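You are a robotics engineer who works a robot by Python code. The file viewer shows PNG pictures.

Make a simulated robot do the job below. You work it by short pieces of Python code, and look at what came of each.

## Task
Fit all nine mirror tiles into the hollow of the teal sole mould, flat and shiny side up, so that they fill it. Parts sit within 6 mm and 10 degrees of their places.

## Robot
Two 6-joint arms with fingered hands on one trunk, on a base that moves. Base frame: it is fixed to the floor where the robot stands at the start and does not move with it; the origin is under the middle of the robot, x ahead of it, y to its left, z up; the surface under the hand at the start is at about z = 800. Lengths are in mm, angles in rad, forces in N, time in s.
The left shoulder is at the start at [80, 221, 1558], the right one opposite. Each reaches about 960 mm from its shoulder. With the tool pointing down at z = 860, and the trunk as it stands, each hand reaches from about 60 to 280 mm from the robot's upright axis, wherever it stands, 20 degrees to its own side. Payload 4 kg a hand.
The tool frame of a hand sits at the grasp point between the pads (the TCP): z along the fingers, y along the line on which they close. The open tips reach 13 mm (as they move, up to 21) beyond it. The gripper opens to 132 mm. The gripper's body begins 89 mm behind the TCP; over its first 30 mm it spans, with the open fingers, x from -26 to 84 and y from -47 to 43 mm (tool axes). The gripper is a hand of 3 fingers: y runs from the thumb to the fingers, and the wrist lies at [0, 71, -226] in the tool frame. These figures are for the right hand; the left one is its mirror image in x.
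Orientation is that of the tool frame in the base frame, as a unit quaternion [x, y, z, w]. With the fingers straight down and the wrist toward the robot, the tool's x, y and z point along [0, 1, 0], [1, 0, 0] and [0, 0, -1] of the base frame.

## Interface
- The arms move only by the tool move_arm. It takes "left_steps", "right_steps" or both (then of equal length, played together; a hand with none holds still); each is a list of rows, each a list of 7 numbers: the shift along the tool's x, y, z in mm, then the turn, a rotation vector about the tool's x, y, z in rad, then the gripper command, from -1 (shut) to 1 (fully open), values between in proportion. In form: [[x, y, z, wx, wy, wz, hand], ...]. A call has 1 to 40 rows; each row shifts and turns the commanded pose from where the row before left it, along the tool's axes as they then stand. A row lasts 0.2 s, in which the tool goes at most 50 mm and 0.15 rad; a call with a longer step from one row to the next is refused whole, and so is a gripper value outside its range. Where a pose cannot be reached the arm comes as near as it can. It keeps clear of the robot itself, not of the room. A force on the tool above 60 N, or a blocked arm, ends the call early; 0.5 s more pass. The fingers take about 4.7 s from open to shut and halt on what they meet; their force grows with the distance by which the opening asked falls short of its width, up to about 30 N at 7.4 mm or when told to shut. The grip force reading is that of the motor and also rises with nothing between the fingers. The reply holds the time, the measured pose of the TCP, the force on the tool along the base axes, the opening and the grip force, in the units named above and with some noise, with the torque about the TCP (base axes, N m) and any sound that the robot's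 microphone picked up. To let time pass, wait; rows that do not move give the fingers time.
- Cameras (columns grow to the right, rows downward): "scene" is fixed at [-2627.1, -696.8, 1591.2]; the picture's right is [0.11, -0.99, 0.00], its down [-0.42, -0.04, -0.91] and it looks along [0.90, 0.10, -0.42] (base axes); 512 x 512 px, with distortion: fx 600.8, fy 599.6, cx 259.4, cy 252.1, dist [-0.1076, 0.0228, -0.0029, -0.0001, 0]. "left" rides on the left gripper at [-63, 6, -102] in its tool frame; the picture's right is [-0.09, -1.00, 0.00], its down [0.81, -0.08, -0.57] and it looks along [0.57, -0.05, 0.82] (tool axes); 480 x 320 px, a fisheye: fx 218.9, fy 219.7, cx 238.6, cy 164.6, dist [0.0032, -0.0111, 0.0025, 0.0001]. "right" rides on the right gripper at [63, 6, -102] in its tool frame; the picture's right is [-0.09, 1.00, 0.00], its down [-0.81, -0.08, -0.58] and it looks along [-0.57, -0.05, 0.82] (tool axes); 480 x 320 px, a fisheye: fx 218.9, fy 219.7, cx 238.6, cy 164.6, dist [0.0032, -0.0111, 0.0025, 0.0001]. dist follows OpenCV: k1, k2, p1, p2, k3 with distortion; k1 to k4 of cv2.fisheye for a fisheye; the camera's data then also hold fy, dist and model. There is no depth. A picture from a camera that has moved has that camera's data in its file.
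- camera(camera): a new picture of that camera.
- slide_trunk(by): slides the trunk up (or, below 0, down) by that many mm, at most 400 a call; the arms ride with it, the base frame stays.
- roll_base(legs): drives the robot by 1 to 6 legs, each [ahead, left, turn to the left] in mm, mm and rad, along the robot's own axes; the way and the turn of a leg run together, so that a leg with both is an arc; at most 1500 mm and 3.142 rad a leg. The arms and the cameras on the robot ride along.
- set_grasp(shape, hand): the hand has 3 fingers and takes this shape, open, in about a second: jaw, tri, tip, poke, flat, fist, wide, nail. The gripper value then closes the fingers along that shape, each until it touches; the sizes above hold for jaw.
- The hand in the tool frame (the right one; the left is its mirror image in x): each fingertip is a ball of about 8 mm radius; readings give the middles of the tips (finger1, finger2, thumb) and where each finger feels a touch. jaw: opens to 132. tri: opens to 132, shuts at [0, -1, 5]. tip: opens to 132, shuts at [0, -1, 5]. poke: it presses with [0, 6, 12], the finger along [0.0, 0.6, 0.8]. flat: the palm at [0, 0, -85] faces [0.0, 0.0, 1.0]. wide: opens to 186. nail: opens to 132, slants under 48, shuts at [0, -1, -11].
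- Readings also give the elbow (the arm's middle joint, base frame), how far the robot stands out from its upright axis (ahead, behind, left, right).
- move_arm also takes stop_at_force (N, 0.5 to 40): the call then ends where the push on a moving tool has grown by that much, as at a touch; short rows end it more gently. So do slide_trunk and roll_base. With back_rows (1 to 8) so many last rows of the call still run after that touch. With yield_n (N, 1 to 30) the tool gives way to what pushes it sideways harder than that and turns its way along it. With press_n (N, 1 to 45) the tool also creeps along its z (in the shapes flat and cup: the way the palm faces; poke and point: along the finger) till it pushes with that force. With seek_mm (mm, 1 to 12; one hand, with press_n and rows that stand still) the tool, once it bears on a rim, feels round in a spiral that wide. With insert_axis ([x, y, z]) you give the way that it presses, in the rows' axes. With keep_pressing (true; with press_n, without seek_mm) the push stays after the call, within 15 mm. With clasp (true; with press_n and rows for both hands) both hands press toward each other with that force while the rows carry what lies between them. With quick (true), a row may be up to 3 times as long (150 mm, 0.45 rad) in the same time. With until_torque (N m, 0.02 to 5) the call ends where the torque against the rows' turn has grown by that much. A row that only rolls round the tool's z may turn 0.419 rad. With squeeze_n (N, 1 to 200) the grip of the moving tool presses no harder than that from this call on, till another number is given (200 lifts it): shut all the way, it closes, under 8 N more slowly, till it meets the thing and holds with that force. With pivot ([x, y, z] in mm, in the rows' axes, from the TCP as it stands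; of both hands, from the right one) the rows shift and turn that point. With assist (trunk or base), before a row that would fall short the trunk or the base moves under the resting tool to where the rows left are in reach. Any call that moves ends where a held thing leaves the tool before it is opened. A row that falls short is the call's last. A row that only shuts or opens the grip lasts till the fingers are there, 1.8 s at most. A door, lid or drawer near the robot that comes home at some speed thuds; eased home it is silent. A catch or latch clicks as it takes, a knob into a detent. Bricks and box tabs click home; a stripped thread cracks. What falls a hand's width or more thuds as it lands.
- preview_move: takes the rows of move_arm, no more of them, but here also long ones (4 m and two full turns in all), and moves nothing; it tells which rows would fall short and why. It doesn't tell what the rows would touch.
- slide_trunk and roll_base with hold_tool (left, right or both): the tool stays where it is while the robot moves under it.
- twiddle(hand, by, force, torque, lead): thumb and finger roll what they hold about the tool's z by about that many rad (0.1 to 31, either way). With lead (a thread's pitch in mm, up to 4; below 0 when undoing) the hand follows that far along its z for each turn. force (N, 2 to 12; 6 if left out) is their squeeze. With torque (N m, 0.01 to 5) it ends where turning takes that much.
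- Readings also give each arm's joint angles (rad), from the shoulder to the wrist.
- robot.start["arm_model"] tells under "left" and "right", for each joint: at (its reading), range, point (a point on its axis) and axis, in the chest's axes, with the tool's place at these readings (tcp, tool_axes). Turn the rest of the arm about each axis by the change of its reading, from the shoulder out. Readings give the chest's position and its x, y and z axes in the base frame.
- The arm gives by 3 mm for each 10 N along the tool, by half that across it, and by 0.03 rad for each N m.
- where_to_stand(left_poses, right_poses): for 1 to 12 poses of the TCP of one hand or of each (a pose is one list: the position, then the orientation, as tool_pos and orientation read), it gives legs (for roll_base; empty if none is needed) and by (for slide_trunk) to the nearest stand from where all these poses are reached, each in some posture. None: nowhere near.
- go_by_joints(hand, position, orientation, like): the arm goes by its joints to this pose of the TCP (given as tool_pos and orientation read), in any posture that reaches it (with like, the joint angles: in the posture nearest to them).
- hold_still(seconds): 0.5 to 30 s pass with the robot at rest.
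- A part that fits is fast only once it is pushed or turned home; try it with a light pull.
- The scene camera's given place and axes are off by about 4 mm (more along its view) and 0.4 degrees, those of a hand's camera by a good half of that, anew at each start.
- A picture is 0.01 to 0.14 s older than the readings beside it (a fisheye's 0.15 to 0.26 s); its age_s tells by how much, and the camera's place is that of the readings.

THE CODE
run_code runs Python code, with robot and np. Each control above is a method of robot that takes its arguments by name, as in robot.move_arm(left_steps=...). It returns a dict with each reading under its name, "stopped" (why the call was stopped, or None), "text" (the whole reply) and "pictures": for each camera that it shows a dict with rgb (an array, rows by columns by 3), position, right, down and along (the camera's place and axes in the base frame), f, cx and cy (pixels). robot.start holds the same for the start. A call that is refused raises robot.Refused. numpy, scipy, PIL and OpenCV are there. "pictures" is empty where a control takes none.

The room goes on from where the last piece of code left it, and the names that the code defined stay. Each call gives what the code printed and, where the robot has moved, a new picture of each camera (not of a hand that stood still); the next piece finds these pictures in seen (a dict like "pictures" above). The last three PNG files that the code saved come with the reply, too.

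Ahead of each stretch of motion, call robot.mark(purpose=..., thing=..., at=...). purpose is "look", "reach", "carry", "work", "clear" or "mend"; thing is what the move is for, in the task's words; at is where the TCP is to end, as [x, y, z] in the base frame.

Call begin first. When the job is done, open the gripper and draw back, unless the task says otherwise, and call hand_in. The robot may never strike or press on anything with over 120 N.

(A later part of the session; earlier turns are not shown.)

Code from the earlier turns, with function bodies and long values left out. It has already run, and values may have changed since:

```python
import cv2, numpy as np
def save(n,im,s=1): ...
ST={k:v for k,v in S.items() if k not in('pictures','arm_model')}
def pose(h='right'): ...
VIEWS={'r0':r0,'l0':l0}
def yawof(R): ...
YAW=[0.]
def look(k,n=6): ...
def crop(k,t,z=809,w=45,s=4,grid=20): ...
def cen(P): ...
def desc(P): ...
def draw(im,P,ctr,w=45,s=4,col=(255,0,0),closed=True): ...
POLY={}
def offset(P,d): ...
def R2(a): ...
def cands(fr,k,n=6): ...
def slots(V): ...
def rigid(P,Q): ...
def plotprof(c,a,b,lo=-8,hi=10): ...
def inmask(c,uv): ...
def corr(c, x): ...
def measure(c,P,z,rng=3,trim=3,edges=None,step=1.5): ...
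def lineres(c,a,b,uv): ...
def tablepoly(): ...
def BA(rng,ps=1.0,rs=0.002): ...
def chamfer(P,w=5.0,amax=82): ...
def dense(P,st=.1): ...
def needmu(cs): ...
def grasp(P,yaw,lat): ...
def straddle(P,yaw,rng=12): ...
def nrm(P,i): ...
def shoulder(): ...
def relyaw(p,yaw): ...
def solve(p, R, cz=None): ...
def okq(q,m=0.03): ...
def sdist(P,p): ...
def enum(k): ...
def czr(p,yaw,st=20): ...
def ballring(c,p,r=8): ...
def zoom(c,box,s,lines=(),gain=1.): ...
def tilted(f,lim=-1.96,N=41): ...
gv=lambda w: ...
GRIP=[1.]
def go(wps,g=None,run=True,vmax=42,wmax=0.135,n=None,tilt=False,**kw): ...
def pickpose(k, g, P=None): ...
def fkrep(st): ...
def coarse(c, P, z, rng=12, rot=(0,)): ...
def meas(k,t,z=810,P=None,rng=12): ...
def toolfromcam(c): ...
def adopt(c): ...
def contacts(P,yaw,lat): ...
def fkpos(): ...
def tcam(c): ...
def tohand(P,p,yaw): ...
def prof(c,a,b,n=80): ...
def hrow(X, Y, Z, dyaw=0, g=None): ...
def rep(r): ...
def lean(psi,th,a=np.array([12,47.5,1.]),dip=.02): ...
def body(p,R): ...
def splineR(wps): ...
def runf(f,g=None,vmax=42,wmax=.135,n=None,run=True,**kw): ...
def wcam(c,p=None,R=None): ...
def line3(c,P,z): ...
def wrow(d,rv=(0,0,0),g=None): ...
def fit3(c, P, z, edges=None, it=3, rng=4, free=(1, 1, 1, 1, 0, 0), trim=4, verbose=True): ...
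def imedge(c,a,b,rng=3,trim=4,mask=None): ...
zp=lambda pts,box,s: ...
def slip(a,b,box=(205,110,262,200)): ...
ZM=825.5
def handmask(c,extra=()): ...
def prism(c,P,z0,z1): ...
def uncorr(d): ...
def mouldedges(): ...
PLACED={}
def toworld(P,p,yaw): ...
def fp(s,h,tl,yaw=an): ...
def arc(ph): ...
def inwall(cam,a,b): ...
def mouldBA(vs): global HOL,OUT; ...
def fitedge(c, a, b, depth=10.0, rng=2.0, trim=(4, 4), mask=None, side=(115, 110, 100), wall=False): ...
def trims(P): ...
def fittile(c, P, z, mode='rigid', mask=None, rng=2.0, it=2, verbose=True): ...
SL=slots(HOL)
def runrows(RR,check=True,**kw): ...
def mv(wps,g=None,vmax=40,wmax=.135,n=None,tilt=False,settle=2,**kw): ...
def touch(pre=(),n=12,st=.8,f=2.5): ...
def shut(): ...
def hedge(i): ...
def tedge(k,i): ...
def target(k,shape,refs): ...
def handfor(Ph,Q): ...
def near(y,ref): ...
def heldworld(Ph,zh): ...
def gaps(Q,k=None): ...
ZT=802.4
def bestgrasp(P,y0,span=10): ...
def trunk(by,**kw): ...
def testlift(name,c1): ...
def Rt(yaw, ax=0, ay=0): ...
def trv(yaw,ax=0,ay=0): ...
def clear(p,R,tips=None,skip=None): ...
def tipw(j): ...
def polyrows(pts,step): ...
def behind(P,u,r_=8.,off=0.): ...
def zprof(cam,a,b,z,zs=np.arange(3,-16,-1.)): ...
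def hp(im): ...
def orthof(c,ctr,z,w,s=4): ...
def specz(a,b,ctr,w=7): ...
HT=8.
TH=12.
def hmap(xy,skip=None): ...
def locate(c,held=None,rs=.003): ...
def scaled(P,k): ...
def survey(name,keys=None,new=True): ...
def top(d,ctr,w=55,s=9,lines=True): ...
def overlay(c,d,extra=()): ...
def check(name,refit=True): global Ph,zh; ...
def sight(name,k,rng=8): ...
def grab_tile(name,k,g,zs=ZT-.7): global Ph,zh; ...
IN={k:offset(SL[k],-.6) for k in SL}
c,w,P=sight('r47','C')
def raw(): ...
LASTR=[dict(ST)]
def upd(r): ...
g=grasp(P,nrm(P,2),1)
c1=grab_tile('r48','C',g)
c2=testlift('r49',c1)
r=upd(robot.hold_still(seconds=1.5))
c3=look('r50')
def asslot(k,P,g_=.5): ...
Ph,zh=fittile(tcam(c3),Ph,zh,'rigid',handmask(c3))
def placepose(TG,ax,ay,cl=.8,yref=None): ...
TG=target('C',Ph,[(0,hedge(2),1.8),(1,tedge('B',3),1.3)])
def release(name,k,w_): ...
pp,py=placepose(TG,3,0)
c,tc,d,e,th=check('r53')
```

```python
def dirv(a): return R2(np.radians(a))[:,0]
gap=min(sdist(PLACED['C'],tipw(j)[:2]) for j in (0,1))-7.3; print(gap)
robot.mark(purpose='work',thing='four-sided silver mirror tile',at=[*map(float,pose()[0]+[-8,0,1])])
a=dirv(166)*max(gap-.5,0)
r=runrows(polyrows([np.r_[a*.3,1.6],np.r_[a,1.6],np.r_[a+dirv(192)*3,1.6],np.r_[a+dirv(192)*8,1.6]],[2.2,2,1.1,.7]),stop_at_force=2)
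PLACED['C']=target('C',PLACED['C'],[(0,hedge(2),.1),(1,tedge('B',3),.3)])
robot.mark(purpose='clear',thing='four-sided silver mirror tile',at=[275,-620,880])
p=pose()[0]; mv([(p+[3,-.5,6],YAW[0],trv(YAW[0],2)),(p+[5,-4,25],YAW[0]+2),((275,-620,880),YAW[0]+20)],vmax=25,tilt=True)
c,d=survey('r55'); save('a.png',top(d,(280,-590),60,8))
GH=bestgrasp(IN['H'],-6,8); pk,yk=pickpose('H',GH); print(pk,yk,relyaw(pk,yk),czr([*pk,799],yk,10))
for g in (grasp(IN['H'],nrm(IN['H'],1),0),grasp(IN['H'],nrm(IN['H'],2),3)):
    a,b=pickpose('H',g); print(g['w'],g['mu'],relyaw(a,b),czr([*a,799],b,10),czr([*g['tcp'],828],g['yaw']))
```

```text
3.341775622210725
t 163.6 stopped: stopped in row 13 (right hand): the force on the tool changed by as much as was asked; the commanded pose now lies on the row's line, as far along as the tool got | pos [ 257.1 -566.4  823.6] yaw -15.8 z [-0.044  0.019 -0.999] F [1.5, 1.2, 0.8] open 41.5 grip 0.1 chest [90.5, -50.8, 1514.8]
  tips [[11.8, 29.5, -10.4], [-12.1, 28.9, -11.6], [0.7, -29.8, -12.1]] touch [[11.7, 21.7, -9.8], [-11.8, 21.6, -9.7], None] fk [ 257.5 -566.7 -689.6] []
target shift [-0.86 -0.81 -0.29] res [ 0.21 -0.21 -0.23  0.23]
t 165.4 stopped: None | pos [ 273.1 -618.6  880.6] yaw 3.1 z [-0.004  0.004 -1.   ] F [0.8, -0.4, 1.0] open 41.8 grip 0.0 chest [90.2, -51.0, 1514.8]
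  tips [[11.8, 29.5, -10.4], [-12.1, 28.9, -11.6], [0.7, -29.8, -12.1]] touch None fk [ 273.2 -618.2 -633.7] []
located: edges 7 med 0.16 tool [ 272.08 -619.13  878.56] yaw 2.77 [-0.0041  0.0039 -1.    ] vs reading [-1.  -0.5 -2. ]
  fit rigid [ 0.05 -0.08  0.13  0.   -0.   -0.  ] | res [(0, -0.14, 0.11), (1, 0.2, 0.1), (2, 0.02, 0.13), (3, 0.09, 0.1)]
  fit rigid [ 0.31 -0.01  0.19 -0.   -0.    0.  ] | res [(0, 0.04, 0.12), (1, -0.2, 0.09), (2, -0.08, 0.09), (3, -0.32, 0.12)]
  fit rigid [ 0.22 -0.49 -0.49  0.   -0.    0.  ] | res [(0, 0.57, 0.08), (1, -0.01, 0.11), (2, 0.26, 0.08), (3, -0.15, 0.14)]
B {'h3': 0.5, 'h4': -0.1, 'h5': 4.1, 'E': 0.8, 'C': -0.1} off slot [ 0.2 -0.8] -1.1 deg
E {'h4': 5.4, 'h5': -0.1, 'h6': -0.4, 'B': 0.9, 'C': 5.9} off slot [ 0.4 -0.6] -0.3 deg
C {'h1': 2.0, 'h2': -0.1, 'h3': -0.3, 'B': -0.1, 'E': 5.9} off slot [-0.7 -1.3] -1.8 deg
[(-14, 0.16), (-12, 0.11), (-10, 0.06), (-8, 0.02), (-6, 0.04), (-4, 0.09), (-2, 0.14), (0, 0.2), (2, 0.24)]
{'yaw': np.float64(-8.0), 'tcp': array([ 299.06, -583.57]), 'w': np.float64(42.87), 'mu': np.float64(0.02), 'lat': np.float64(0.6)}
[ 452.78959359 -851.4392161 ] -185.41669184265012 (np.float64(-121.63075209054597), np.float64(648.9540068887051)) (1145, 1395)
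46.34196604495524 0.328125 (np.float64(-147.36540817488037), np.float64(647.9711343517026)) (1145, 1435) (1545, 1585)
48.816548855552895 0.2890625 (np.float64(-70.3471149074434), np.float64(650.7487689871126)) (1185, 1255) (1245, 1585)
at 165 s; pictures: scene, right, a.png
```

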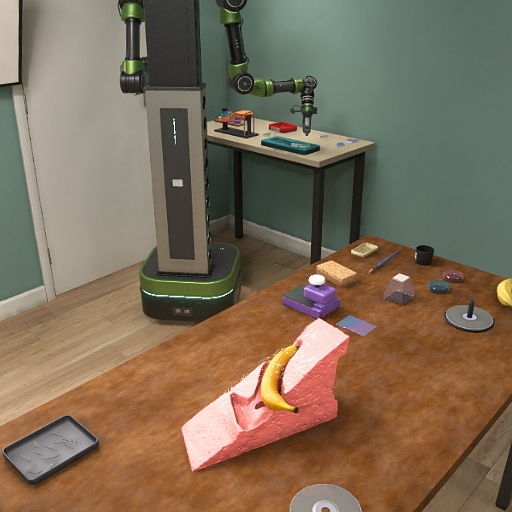

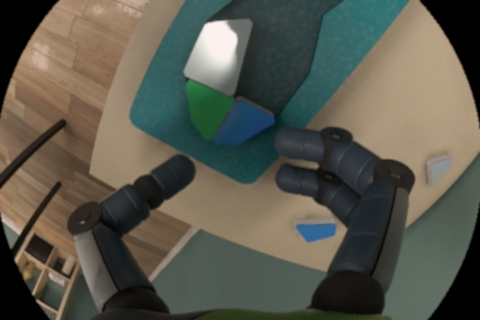

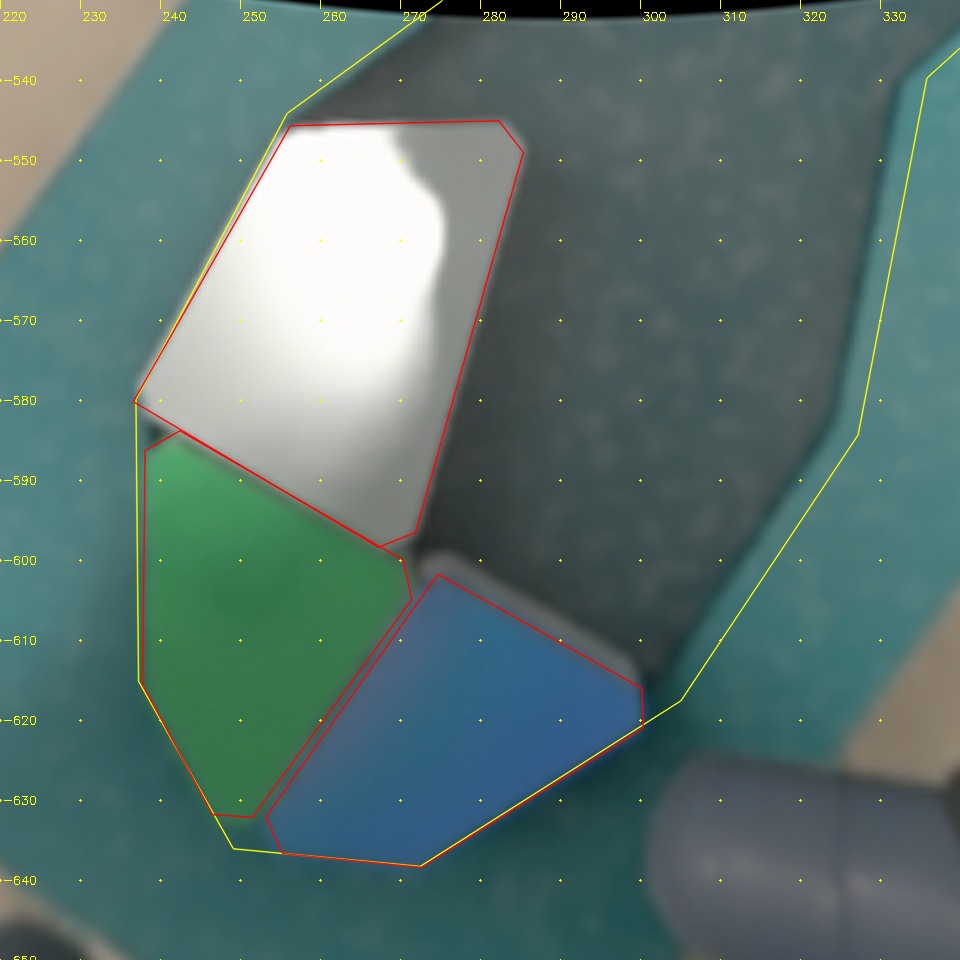

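```python
raw(); robot.mark(purpose='reach',thing='large purple mirror tile',at=[*map(float,pk),800])
mv([((365,-740,925),-100),((*pk,960),near(yk,-185))],gv(50),tilt=True)
c,w,P=sight('r56','H'); g=bestgrasp(P,YAW[0],6)
```

```text
tilt max 0.42 ends 0.0 0.0
t 172.4 stopped: None | pos [ 454.3 -851.1  959.3] yaw 174.7 z [ 0.001 -0.001 -1.   ] F [0.2, 0.2, 0.6] open 49.8 grip 0.0 chest [91.0, -53.3, 1514.8]
  tips [[11.7, 32.4, -10.3], [-12.0, 33.2, -8.8], [0.4, -34.0, -10.5]] touch None fk [ 454.8 -849.7 -550.9] []
  fit rigid [-0.18  0.27 -0.25  0.    0.    0.  ] | res [(0, 0.24, 0.09), (1, -0.11, 0.09), (2, 0.18, 0.11), (3, -0.14, 0.09)]
  fit free <107> 35.8 <92> 40.3 <103> 56.3 <57> 58.0  area 2099 | res [(0, 0.0, 0.09), (1, -0.0, 0.09), (2, 0.0, 0.11), (3, -0.0, 0.09)]
  slot     <105> 37.0 <95> 39.9 <103> 58.1 <58> 59.0  area 2186
[(-191, 0.18), (-189, 0.12), (-187, 0.08), (-185, 0.03), (-183, 0.04), (-181, 0.09), (-179, 0.14)]
{'yaw': np.float64(-185.42), 'tcp': array([ 454.  , -850.01]), 'w': np.float64(42.62), 'mu': np.float64(0.03), 'lat': np.float64(1.0)}
at 172 s; pictures: scene, right, a.png
```

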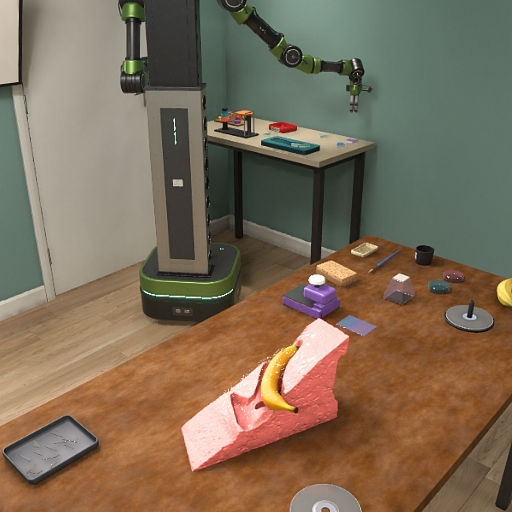

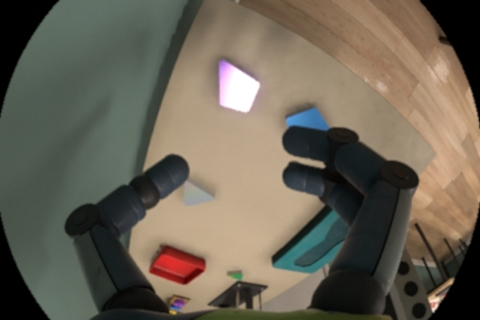

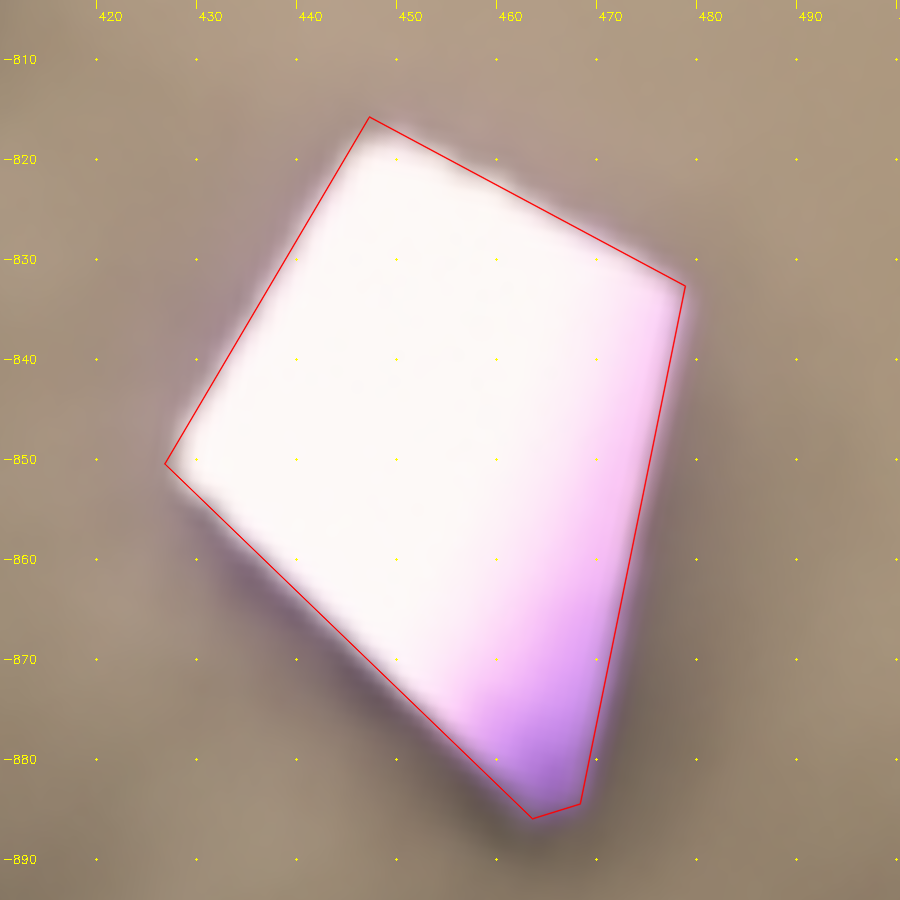

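```python
def shut():
    g0=min(GRIP[0],gv(45)); return runrows([hrow(0,0,0,g=g0)]*3+[hrow(0,0,0,g=-1.)]*3,check=False,press_n=4,squeeze_n=5)
def testlift(name,c1):
    runrows([hrow(0,0,4),hrow(0,0,7),hrow(0,0,0),hrow(0,0,0)],check=False); c2=look(name); tc=tcam(c2); fittile(tc,Ph,zh,'rigid',handmask(c2),2.5)
    save('a.png',np.hstack([zoom(c,(160,70,320,240),5,[(line3(tc,Ph,zh),(255,0,0))],1.5) for c in (c1,c2)])); return c2
POLY['H']=asslot('H',P); g=straddle(POLY['H'],-184.5,16)
trunk(-128)
c1=grab_tile('r57','H',g); c2=testlift('r58',c1)
```

```text
t 174.4 stopped: None | pos [ 455.7 -852.   832.7] yaw 174.7 z [ 0.003 -0.003 -1.   ] F [-0.3, 0.6, -0.5] open 49.8 grip 0.0 chest [91.9, -53.5, 1386.8]
  tips [[11.7, 32.4, -10.3], [-12.0, 33.2, -8.8], [0.4, -34.0, -10.5]] touch None fk [ 454.9 -849.8 -549. ] []
t 175.2 stopped: None | pos [ 452.9 -848.1  813.3] yaw 175.2 z [ 0.001 -0.001 -1.   ] F [0.3, -0.1, -0.2] open 49.8 grip 0.0 chest [91.7, -53.4, 1386.9]
  tips [[11.7, 32.4, -10.3], [-12.0, 33.2, -8.8], [0.4, -34.0, -10.5]] touch None fk [ 452.7 -847.5 -568.6] []
  fit rigid [-0.44  1.4   0.14 -0.    0.   -0.  ] | res [(0, 0.0, 0.1), (1, 0.0, 0.09)]
  left to go -3.4 5.1
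Traceback (most recent call last):
  File "code83", line 9, in <module>
    c1=grab_tile('r57','H',g); c2=testlift('r58',c1)
  File "code76", line 56, in grab_tile
    if np.hypot(X,Y)>5: raise RuntimeError('large error')
                        ^^^^^^^^^^^^^^^^^^^^^^^^^^^^^^^^^
RuntimeError: large error
at 175 s; pictures: scene, right, left
```

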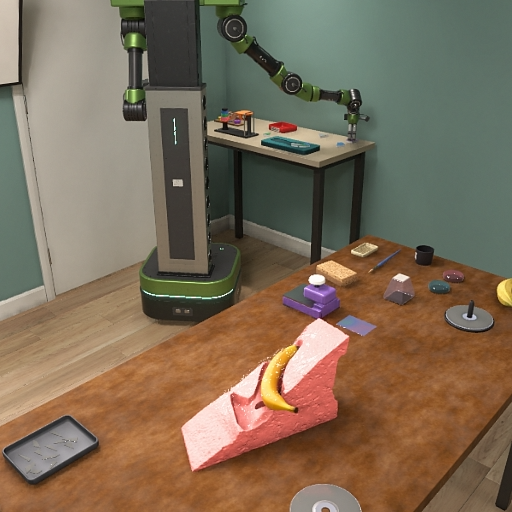

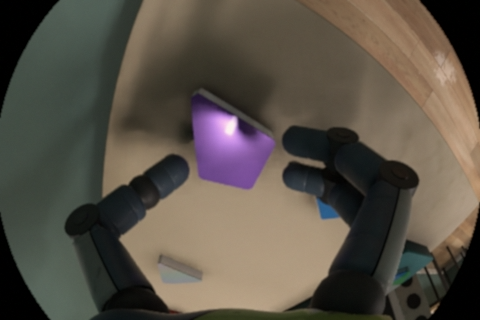

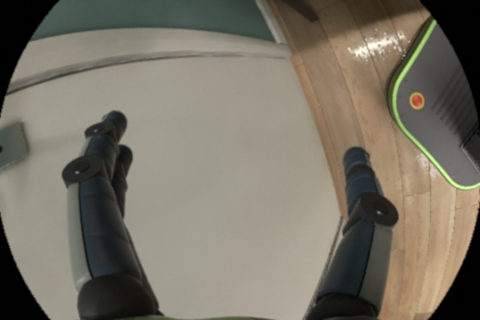

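```python
import inspect
c=look('r57c',6); tc=tcam(c); p,R=pose(); m=handmask(c); zs=ZT-.7
z=zs+TH-p[2]; print(p,yawof(R),z)
P0=tohand(POLY['H'],p,yawof(R)); print(P0.round(1)); print({k:np.round(g[k],2) for k in ('yaw','tcp','w','mu','lat')})
Pc=coarse(tc,P0,z,9,(-6,-3,0,3,6)); print(Pc.round(1))
Pf,_=fittile(tc,Pc,z,'rigid',m,2)
print(Pf.round(1), ST['right_fingertips'])
save('a.png',zoom(c,(100,50,380,280),4,[(line3(tc,P0,z),(0,255,0)),(line3(tc,Pf,z),(255,0,0))],1.5))
save('b.png',draw(crop(tc,(0,0),z,50,9,10),Pf,(0,0),50,9))
```

```text
[ 452.9 -848.1  813.3] 175.21799228786728 0.39999999999997726
[[-25.  -17.5]
 [  8.5 -30.9]
 [ 26.    4. ]
 [-18.   39.8]]
{'yaw': np.float64(-184.5), 'tcp': array([ 454.26, -849.37]), 'w': np.float64(43.07), 'mu': np.float64(0.03), 'lat': np.float64(0.3)}
[[-26.9 -11.8]
 [  5.8 -27. ]
 [ 25.2   7. ]
 [-16.9  45.1]]
  fit rigid [-0.1   0.02  0.53  0.   -0.   -0.  ] | res [(0, 0.96, 0.1), (1, -0.47, 0.09), (2, 0.53, 0.1), (3, -1.14, 0.21)]
[[-26.7 -12.2]
 [  6.4 -26.7]
 [ 25.    7.6]
 [-17.8  44.8]] [[11.7, 32.4, -10.3], [-12.0, 33.2, -8.8], [0.4, -34.0, -10.5]]
at 175 s; pictures: a.png, b.png
```

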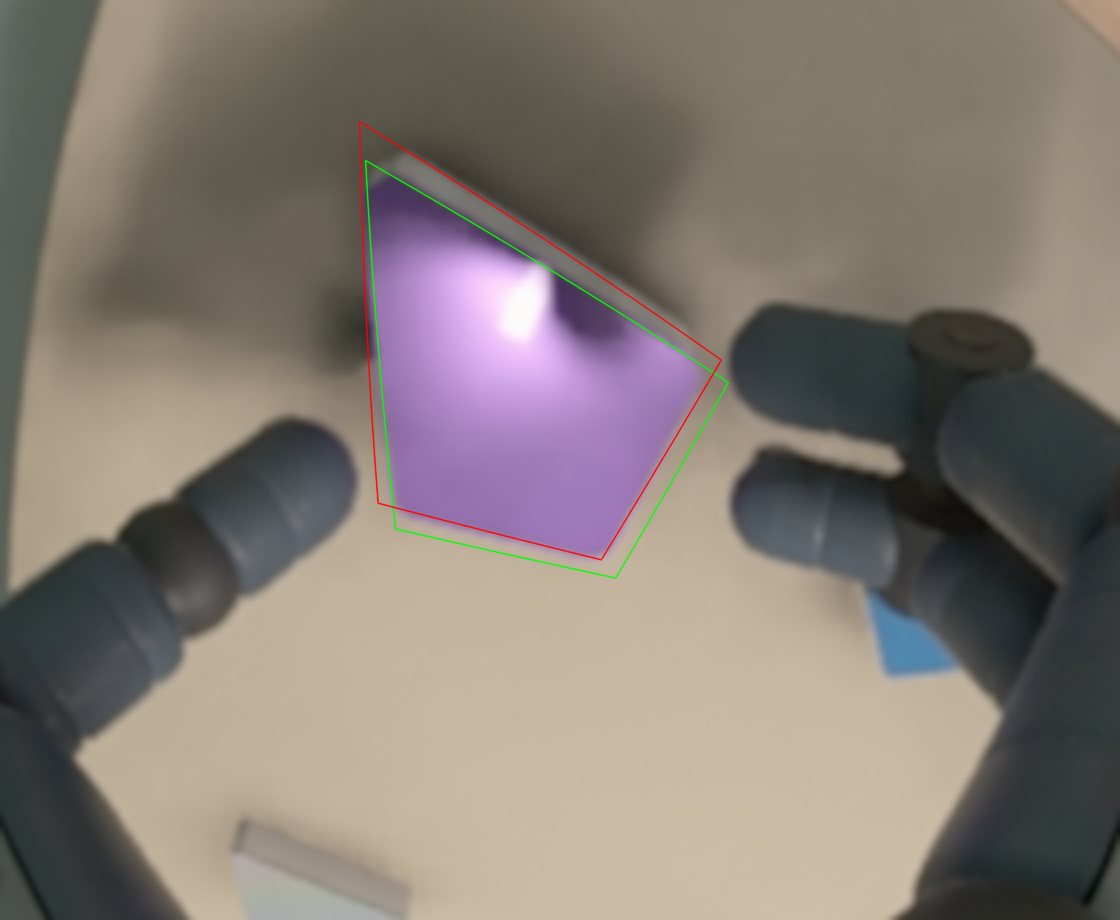

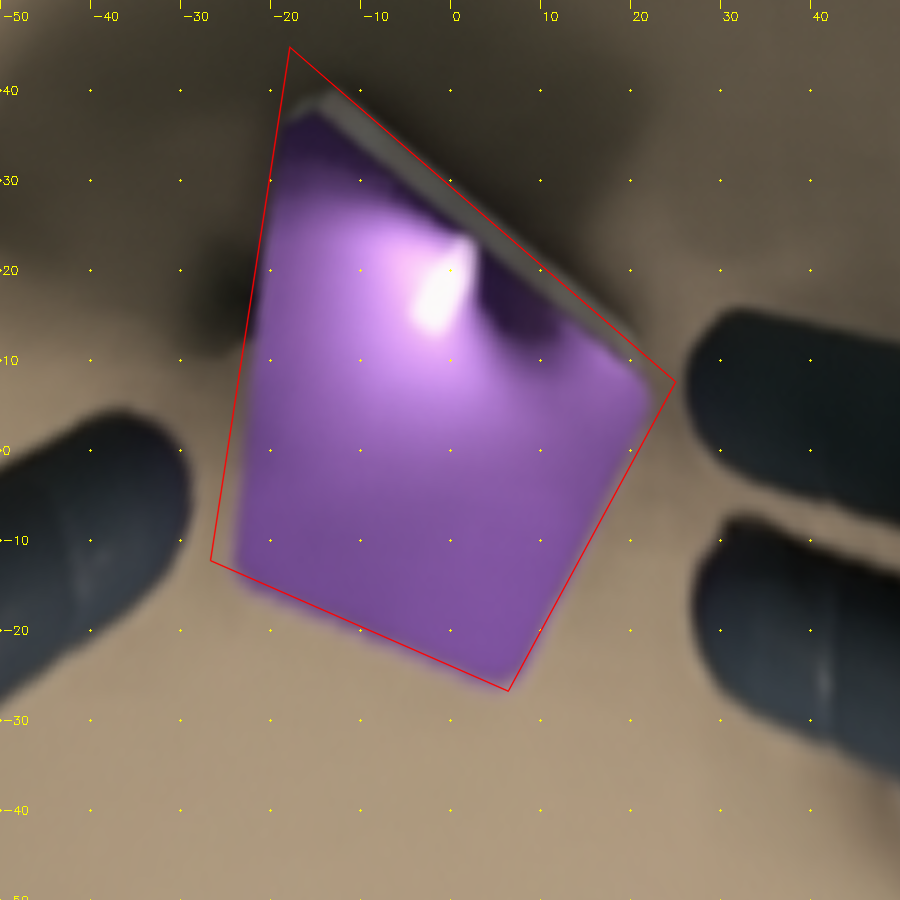

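```python
print(desc(POLY['H'])); print(desc(SL['H'])); print(desc(IN['H']))
Pm=np.array([[-24.3,-14.6],[6.6,-26.8],[23,7],[-18.2,40.5]])
Pq,_=fittile(tc,Pm,z,'free',m,1.5)
S_=asslot('H',Pq); Pz,zz=fittile(tc,S_,z,'z',m,2.,3); print(Pz.round(1),zz)
save('a.png',zoom(c,(100,50,380,280),4,[(line3(tc,Pq,z),(0,255,0)),(line3(tc,Pz,zz),(255,0,0))],1.5))
print(LASTR[0]['text'])
```

```text
<105> 36.1 <95> 39.1 <103> 56.8 <58> 57.7  area 2090
<105> 37.0 <95> 39.9 <103> 58.1 <58> 59.0  area 2186
<105> 36.0 <95> 38.9 <103> 56.5 <58> 57.5  area 2071
  fit free <106> 33.7 <94> 37.8 <103> 54.3 <57> 55.9  area 1902 | res [(0, 0.0, 0.08), (1, 0.0, 0.09), (2, 0.0, 0.16), (3, 0.0, 0.16)]
  fit z [-0.6  -2.74 -0.32 -4.44 -0.   -0.  ] | res [(0, 0.11, 0.09), (1, -0.17, 0.09), (2, 0.22, 0.17), (3, -0.46, 0.14)]
[[-26.9 -17.4]
 [  6.6 -31. ]
 [ 24.3   3.8]
 [-19.6  39.8]] -4.0387313141839325
t: 175.2
left_tool_pos: [444.1, 185.5, 841.9]
left_orientation: [0.554, 0.783, 0.21, 0.188]
left_force: [-0.5, 0.9, -0.4]
left_mean force: [0.05, -0.39, -0.16]
left_ft_torque: [-0.02, 0.02, 0.0]
left_opening: 131.9
left_grip_force: 0.0
left_shape: jaw
left_fingertips: [[-11.8, 73.0, 5.0], [11.6, 74.3, 5.1], [-0.4, -74.9, 4.2]]
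left_joint angles: [0.056, -0.456, 0.0, 2.243, 0.101, -1.895, 0.291]
left_elbow: [40.9, 161.8, 1032.0]
right_tool_pos: [452.9, -848.1, 813.3]
right_orientation: [-0.677, 0.736, -0.001, 0.0]
right_force: [0.3, -0.1, -0.2]
right_mean force: [0.21, -0.17, -0.69]
right_ft_torque: [0.0, 0.01, 0.06]
right_opening: 49.8
right_grip_force: 0.0
right_shape: nail
right_fingertips: [[11.7, 32.4, -10.3], [-12.0, 33.2, -8.8], [0.4, -34.0, -10.5]]
right_joint angles: [1.213, 0.719, 0.0, 0.702, 0.684, -1.173, 1.813]
right_elbow: [266.1, -531.7, 1129.3]
right joints allow a turn about the tool's z of: [0.873, -0.349]
trunk travel left (down, up): [-640.0, 200.0]
robot x, y, heading: [89.0, -50.2, -0.001]
stands out: [447.0, 290.0, 294.0, 887.0]
chest position: [91.7, -53.4, 1386.9]
chest axes: [[1.0, -0.0017, -0.001], [0.0017, 1.0, 0.0017], [0.001, -0.0017, 1.0]]
at 175 s; pictures: a.png
```

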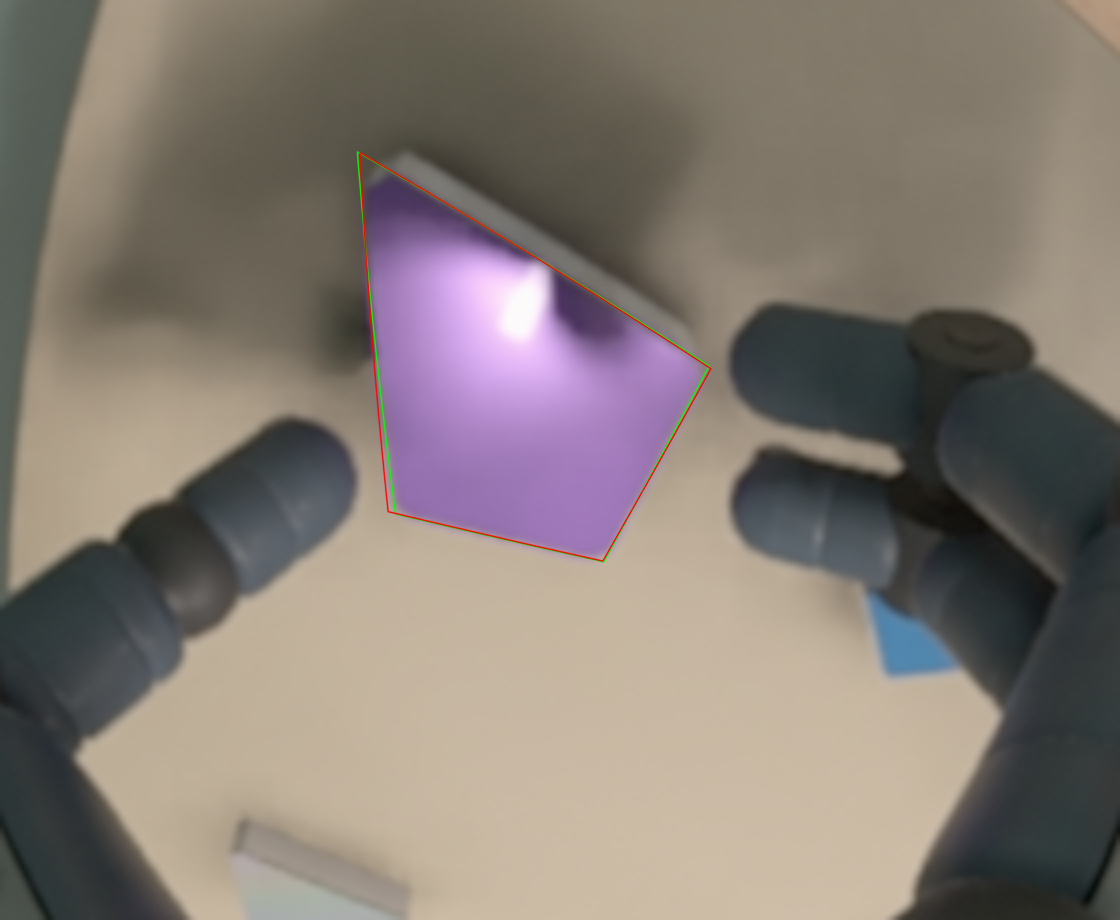

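```python
for P_ in (Pq,Pz):
    g_=straddle(P_,0,16); print(np.round(g_['tcp'],1),round(g_['w'],1),round(g_['mu'],2))
X,Y=-1.5,1.0
robot.mark(purpose='reach',thing='large purple mirror tile',at=[454.3,-849.2,799.])
touch([hrow(X*.7,Y*.7,-1.7),hrow(X*.3,Y*.3,-5),hrow(0,0,-4.5)],n=16); shut()
c=look('r57b'); tc=tcam(c); m=handmask(c)
Ph,zh=fittile(tc,coarse(tc,Pz-[X,Y],15.8,4,(-6,-3,0,3,6)),15.8,'rigid',m,2.5); fittile(tc,Ph,zh,'free',m,1.5); fittile(tc,Ph,zh,'z',m,1.5); print('  tip distances',[round(sdist(Ph,(t[1],t[0])),1) for t in ST['right_fingertips']])
save('a.png',zoom(c,(120,50,360,240),5,[(line3(tc,Ph,zh),(255,0,0))],1.5))
```

```text
[-2.6  3.9] 40.3 0.02
[-3.2  1.1] 43.1 0.02
t 177.9 stopped: stopped in row 11 (right hand): the force on the tool changed by as much as was asked; the commanded pose now lies on the row's line, as far along as the tool got | pos [ 454.9 -850.7  799.9] yaw 175.2 z [ 0.003 -0.003 -1.   ] F [0.3, -0.2, 2.5] open 49.9 grip 0.0 chest [91.5, -53.0, 1386.9]
  tips [[11.7, 32.4, -10.3], [-12.0, 33.2, -8.8], [0.4, -34.0, -10.5]] touch [None, None, [-1.6, -33.7, -0.4]] fk [ 455.4 -849.1 -582.6] []
t 180.0 stopped: None | pos [ 455.6 -852.1  798.3] yaw 175.2 z [ 0.004 -0.004 -1.   ] F [0.3, -0.4, 2.7] open 38.0 grip 5.2 chest [90.1, -52.7, 1386.0]
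  tips [[12.2, 23.9, -11.4], [-12.3, 27.7, -11.3], [-0.6, -27.8, -12.6]] touch [[6.0, 19.8, -10.4], [-8.7, 22.9, -10.1], [-1.2, -23.6, -8.1]] fk [ 455.7 -849.4 -585.4] []
  fit rigid [-0.38  0.01 -0.16 -0.    0.    0.  ] | res [(0, -0.19, 0.09), (1, -0.0, 0.08), (2, -0.11, 0.08), (3, -1.12, 0.33)]
  fit free <106> 34.6 <94> 38.8 <103> 55.8 <57> 57.5  area 2009 | res [(0, 0.0, 0.08), (1, -0.0, 0.08), (2, -0.0, 0.08), (3, -0.01, 0.24)]
  fit z [ 0.22 -0.99 -0.23 -1.   -0.   -0.  ] | res [(0, 0.03, 0.09), (1, -0.03, 0.08), (2, 0.01, 0.08), (3, -0.52, 0.26)]
  tip distances [5.7, 8.0, 5.3]
at 180 s; pictures: scene, right, a.png
```

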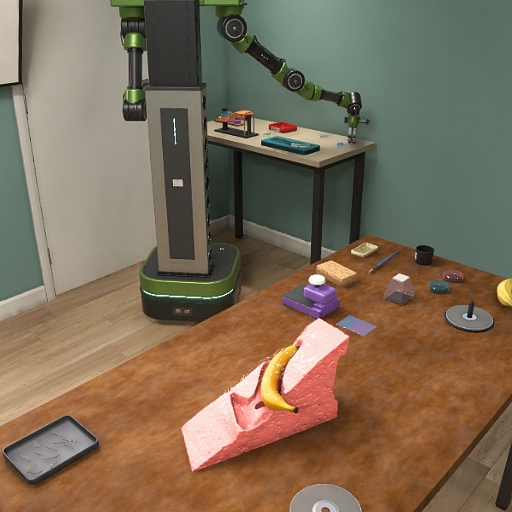

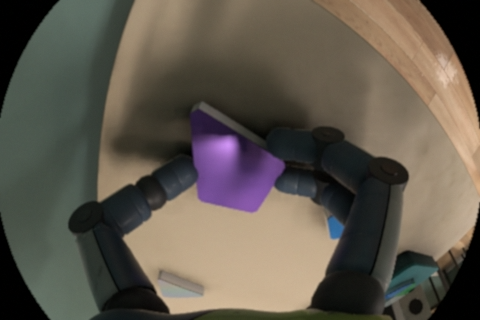

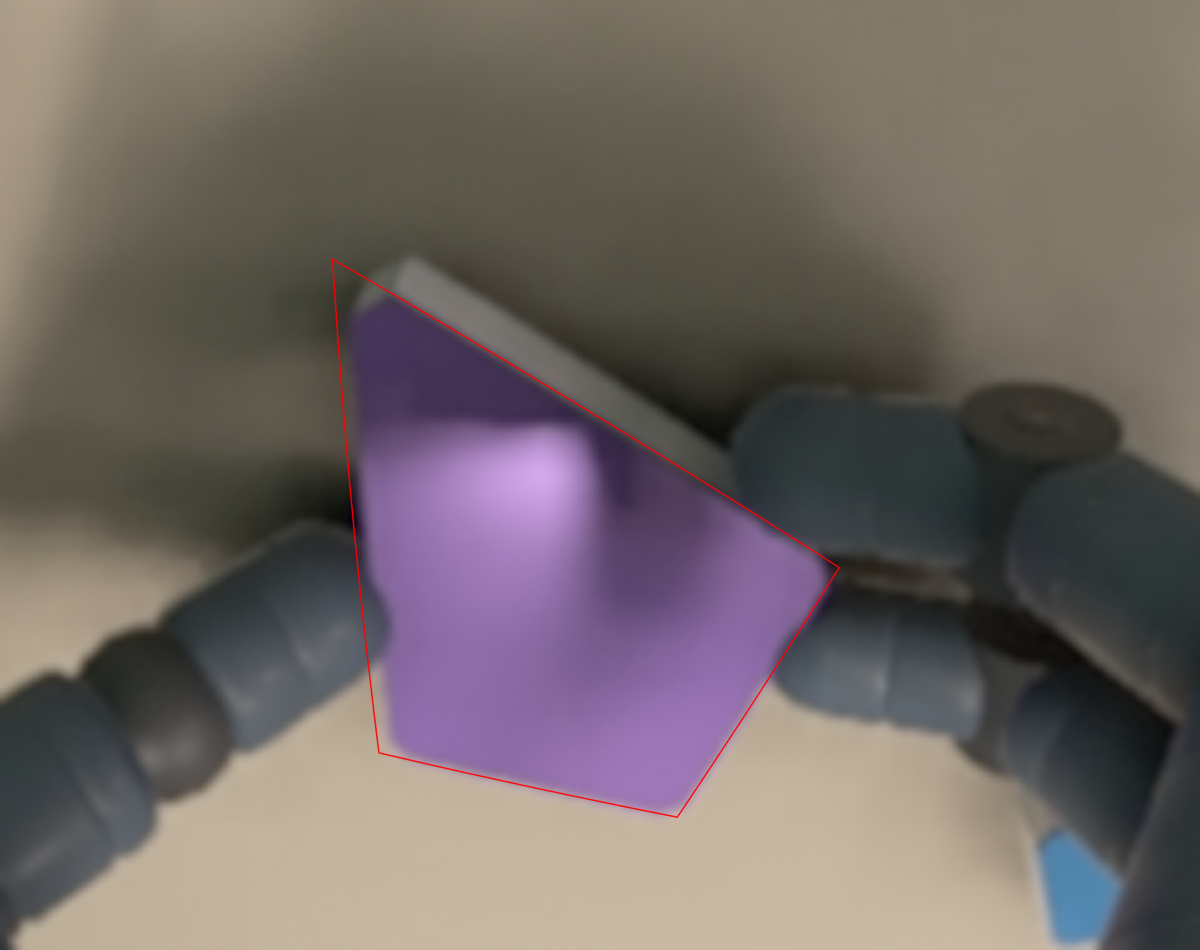

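```python
zh=15.4; Ph,_=fittile(tc,Ph,zh,'free',m,2,3)
robot.mark(purpose='carry',thing='large purple mirror tile',at=[300.,-585.,830.])
c2=testlift('r58',c); print(slip(c,c2))
```

```text
fit free <106> 34.8 <94> 39.0 <103> 56.2 <56> 57.8  area 2030 | res [(0, 0.0, 0.08), (1, 0.0, 0.08), (2, -0.0, 0.08), (3, -0.01, 0.22)]
t 181.1 stopped: None | pos [ 455.9 -852.3  806.5] yaw 175.2 z [ 0.001 -0.001 -1.   ] F [-0.3, -0.3, -0.7] open 38.0 grip 4.9 chest [90.3, -53.2, 1386.0]
  tips [[12.2, 23.9, -11.4], [-12.3, 27.7, -11.3], [-0.6, -27.8, -12.6]] touch [[5.7, 20.1, -11.0], [-8.7, 22.2, -11.2], [-0.6, -20.6, -13.4]] fk [ 454.9 -849.7 -576.5] []
  fit rigid [ 0.03  0.06 -0.11 -0.   -0.    0.  ] | res [(0, -0.14, 0.08), (1, -0.04, 0.08), (2, -0.11, 0.08), (3, -0.33, 0.14)]
[-1.03 -0.3 ]
at 181 s; pictures: scene, right, a.png
```

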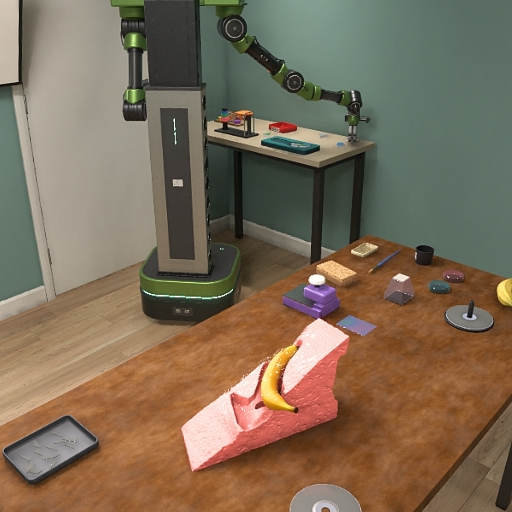

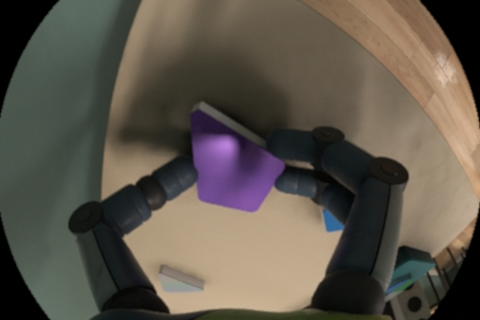

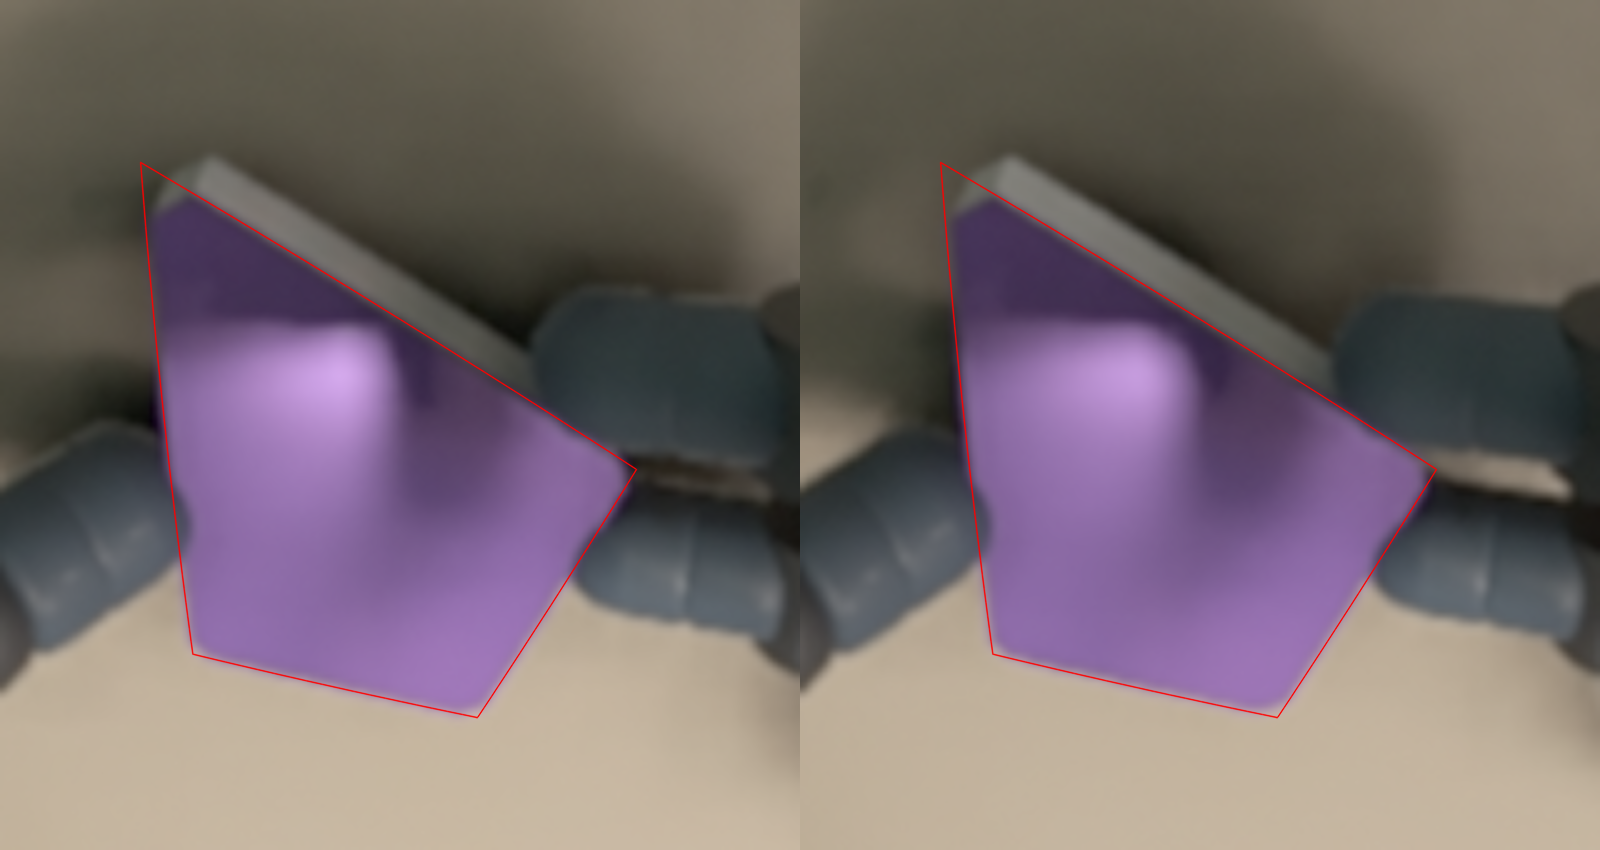

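```python
for k in PLACED: print(k,PLACED[k].round(1).tolist(),gaps(PLACED[k],k))
FIN=target('H',Ph,[(0,tedge('E',2),.3),(3,tedge('C',2),.3)]); print(gaps(FIN))
TG=target('H',Ph,[(0,tedge('E',2),4),(3,tedge('C',2),3.5)]); print(gaps(TG))
for ax,ay in [(0,0),(5,0),(8,0),(8,-3),(10,0)]:
    p,y=placepose(TG,ax,ay,.8,-8); print([cz for cz in range(1400,1590,15) if okq(solve(p,Rt(y,ax,ay),cz))])
```

```text
B [[238.1, -581.3], [237.8, -615.5], [248.7, -635.9], [273.6, -601.9]] {'h3': 0.5, 'h4': -0.1, 'h5': 4.1, 'E': 0.8, 'C': -0.1}
E [[250.3, -636.1], [272.6, -638.4], [304.5, -618.4], [274.7, -601.7]] {'h4': 5.4, 'h5': -0.1, 'h6': -0.4, 'B': 0.9, 'C': 5.9}
C [[256.2, -545.7], [236.6, -580.2], [270.8, -600.4], [286.5, -544.9]] {'h1': 2.0, 'h2': -0.1, 'h3': -0.3, 'B': -0.1, 'E': 5.9}
target shift [-1.87 -0.23 -0.79] res [ 0.61 -0.61 -0.36  0.36]
{'h6': 2.2, 'h7': 2.1, 'h8': 5.3, 'B': 1.7, 'E': -0.3, 'C': -0.0}
target shift [ 2.04  1.82 -0.79] res [ 0.61 -0.61 -0.36  0.36]
{'h6': 5.4, 'h7': -0.0, 'h8': -0.5, 'B': 6.1, 'E': 3.4, 'C': 3.2}
place [ 301.7 -581.6  830.9] yaw -8.4 tip clear [9.2 8.8 0.8] corner heights [8.8 8.8 8.8 8.8]
[1490, 1505, 1520, 1535, 1550, 1565, 1580]
place [ 301.2 -581.6  828.5] yaw -8.3 tip clear [4.7 4.  0.8] corner heights [8.4 5.7 4.1 7.9]
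[1505, 1520, 1535, 1550, 1565, 1580]
place [ 300.9 -581.5  827.2] yaw -8.3 tip clear [2.  1.1 0.8] corner heights [8.3 3.8 1.4 7.3]
[1520, 1535, 1550, 1565, 1580]
place [ 301.  -581.2  827.5] yaw -8.0 tip clear [3.  0.8 1.1] corner heights [7.6 2.5 1.8 9.7]
[1520, 1535, 1550, 1565, 1580]
place [ 300.7 -581.5  827.9] yaw -8.3 tip clear [1.9 0.8 2.4] corner heights [9.8 4.2 1.1 8.6]
[1520, 1535, 1550, 1565, 1580]
at 181 s; pictures: none, as the robot has not moved
```

```python
TG=target('H',Ph,[(0,tedge('E',2),4),(3,tedge('C',2),3.)]); print(gaps(TG))
AX,AY=8,0
p,y=placepose(TG,AX,AY,.8,-8)
robot.mark(purpose='carry',thing='large purple mirror tile',at=p.round(1).tolist())
trunk(155)
mv([((345,-680,925),-75),((p[0],p[1]-5,p[2]+42),y-4,trv(y,AX,AY)),((p[0],p[1],p[2]+14),y,trv(y,AX,AY))],tilt=True)
c,tc,d,e,th=check('r59')
```

```text
target shift [ 1.59  2.07 -0.79] res [ 0.61 -0.61 -0.36  0.36]
{'h6': 5.8, 'h7': 0.5, 'h8': -0.0, 'B': 5.9, 'E': 3.4, 'C': 2.7}
place [ 300.5 -581.3  827.2] yaw -8.3 tip clear [2.  1.1 0.8] corner heights [8.3 3.8 1.4 7.3]
t 183.5 stopped: None | pos [ 456.  -852.6  960.6] yaw 175.2 z [ 0.001 -0.001 -1.   ] F [-0.3, 0.4, 0.2] open 38.0 grip 5.0 chest [89.7, -53.8, 1541.3]
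  tips [[12.2, 23.9, -11.4], [-12.3, 27.7, -11.3], [-0.6, -27.8, -12.6]] touch [[6.4, 20.4, -10.9], [-9.0, 22.9, -11.3], [-0.7, -21.3, -13.1]] fk [ 455.3 -849.1 -577.5] []
tilt max 0.40 ends 0.0 0.0
t 190.6 stopped: None | pos [ 300.9 -581.7  837.4] yaw -8.2 z [-0.139  0.017 -0.99 ] F [-0.8, 0.0, -1.0] open 37.2 grip 4.8 chest [90.4, -51.4, 1542.4]
  tips [[12.2, 23.9, -11.4], [-12.3, 27.7, -11.3], [0.2, -28.7, -11.8]] touch [[5.6, 20.2, -11.3], [-8.8, 22.6, -10.9], [-1.4, -20.8, -12.1]] fk [ 299.8 -581.5 -700. ] []
located: edges 6 med 0.10 tool [ 298.22 -583.12  839.86] yaw -8.11 [-0.1424  0.0131 -0.9897] vs reading [-2.7 -1.4  2.5]
  fit rigid [-0.24  0.27 -0.26 -0.    0.    0.  ] | res [(0, -0.58, 0.12), (1, -0.12, 0.1), (2, -0.11, 0.08), (3, -0.49, 0.15)]
  to target [2.43 1.52] turn 0.38 bottom over rim [21.2 16.8 14.  19.8] {'h6': 2.4, 'h7': 1.8, 'h8': 3.9, 'B': 3.2, 'E': 0.7, 'C': 1.1} tip clear [15.2 13.8 12.9]
at 191 s; pictures: scene, right, left, a.png
```

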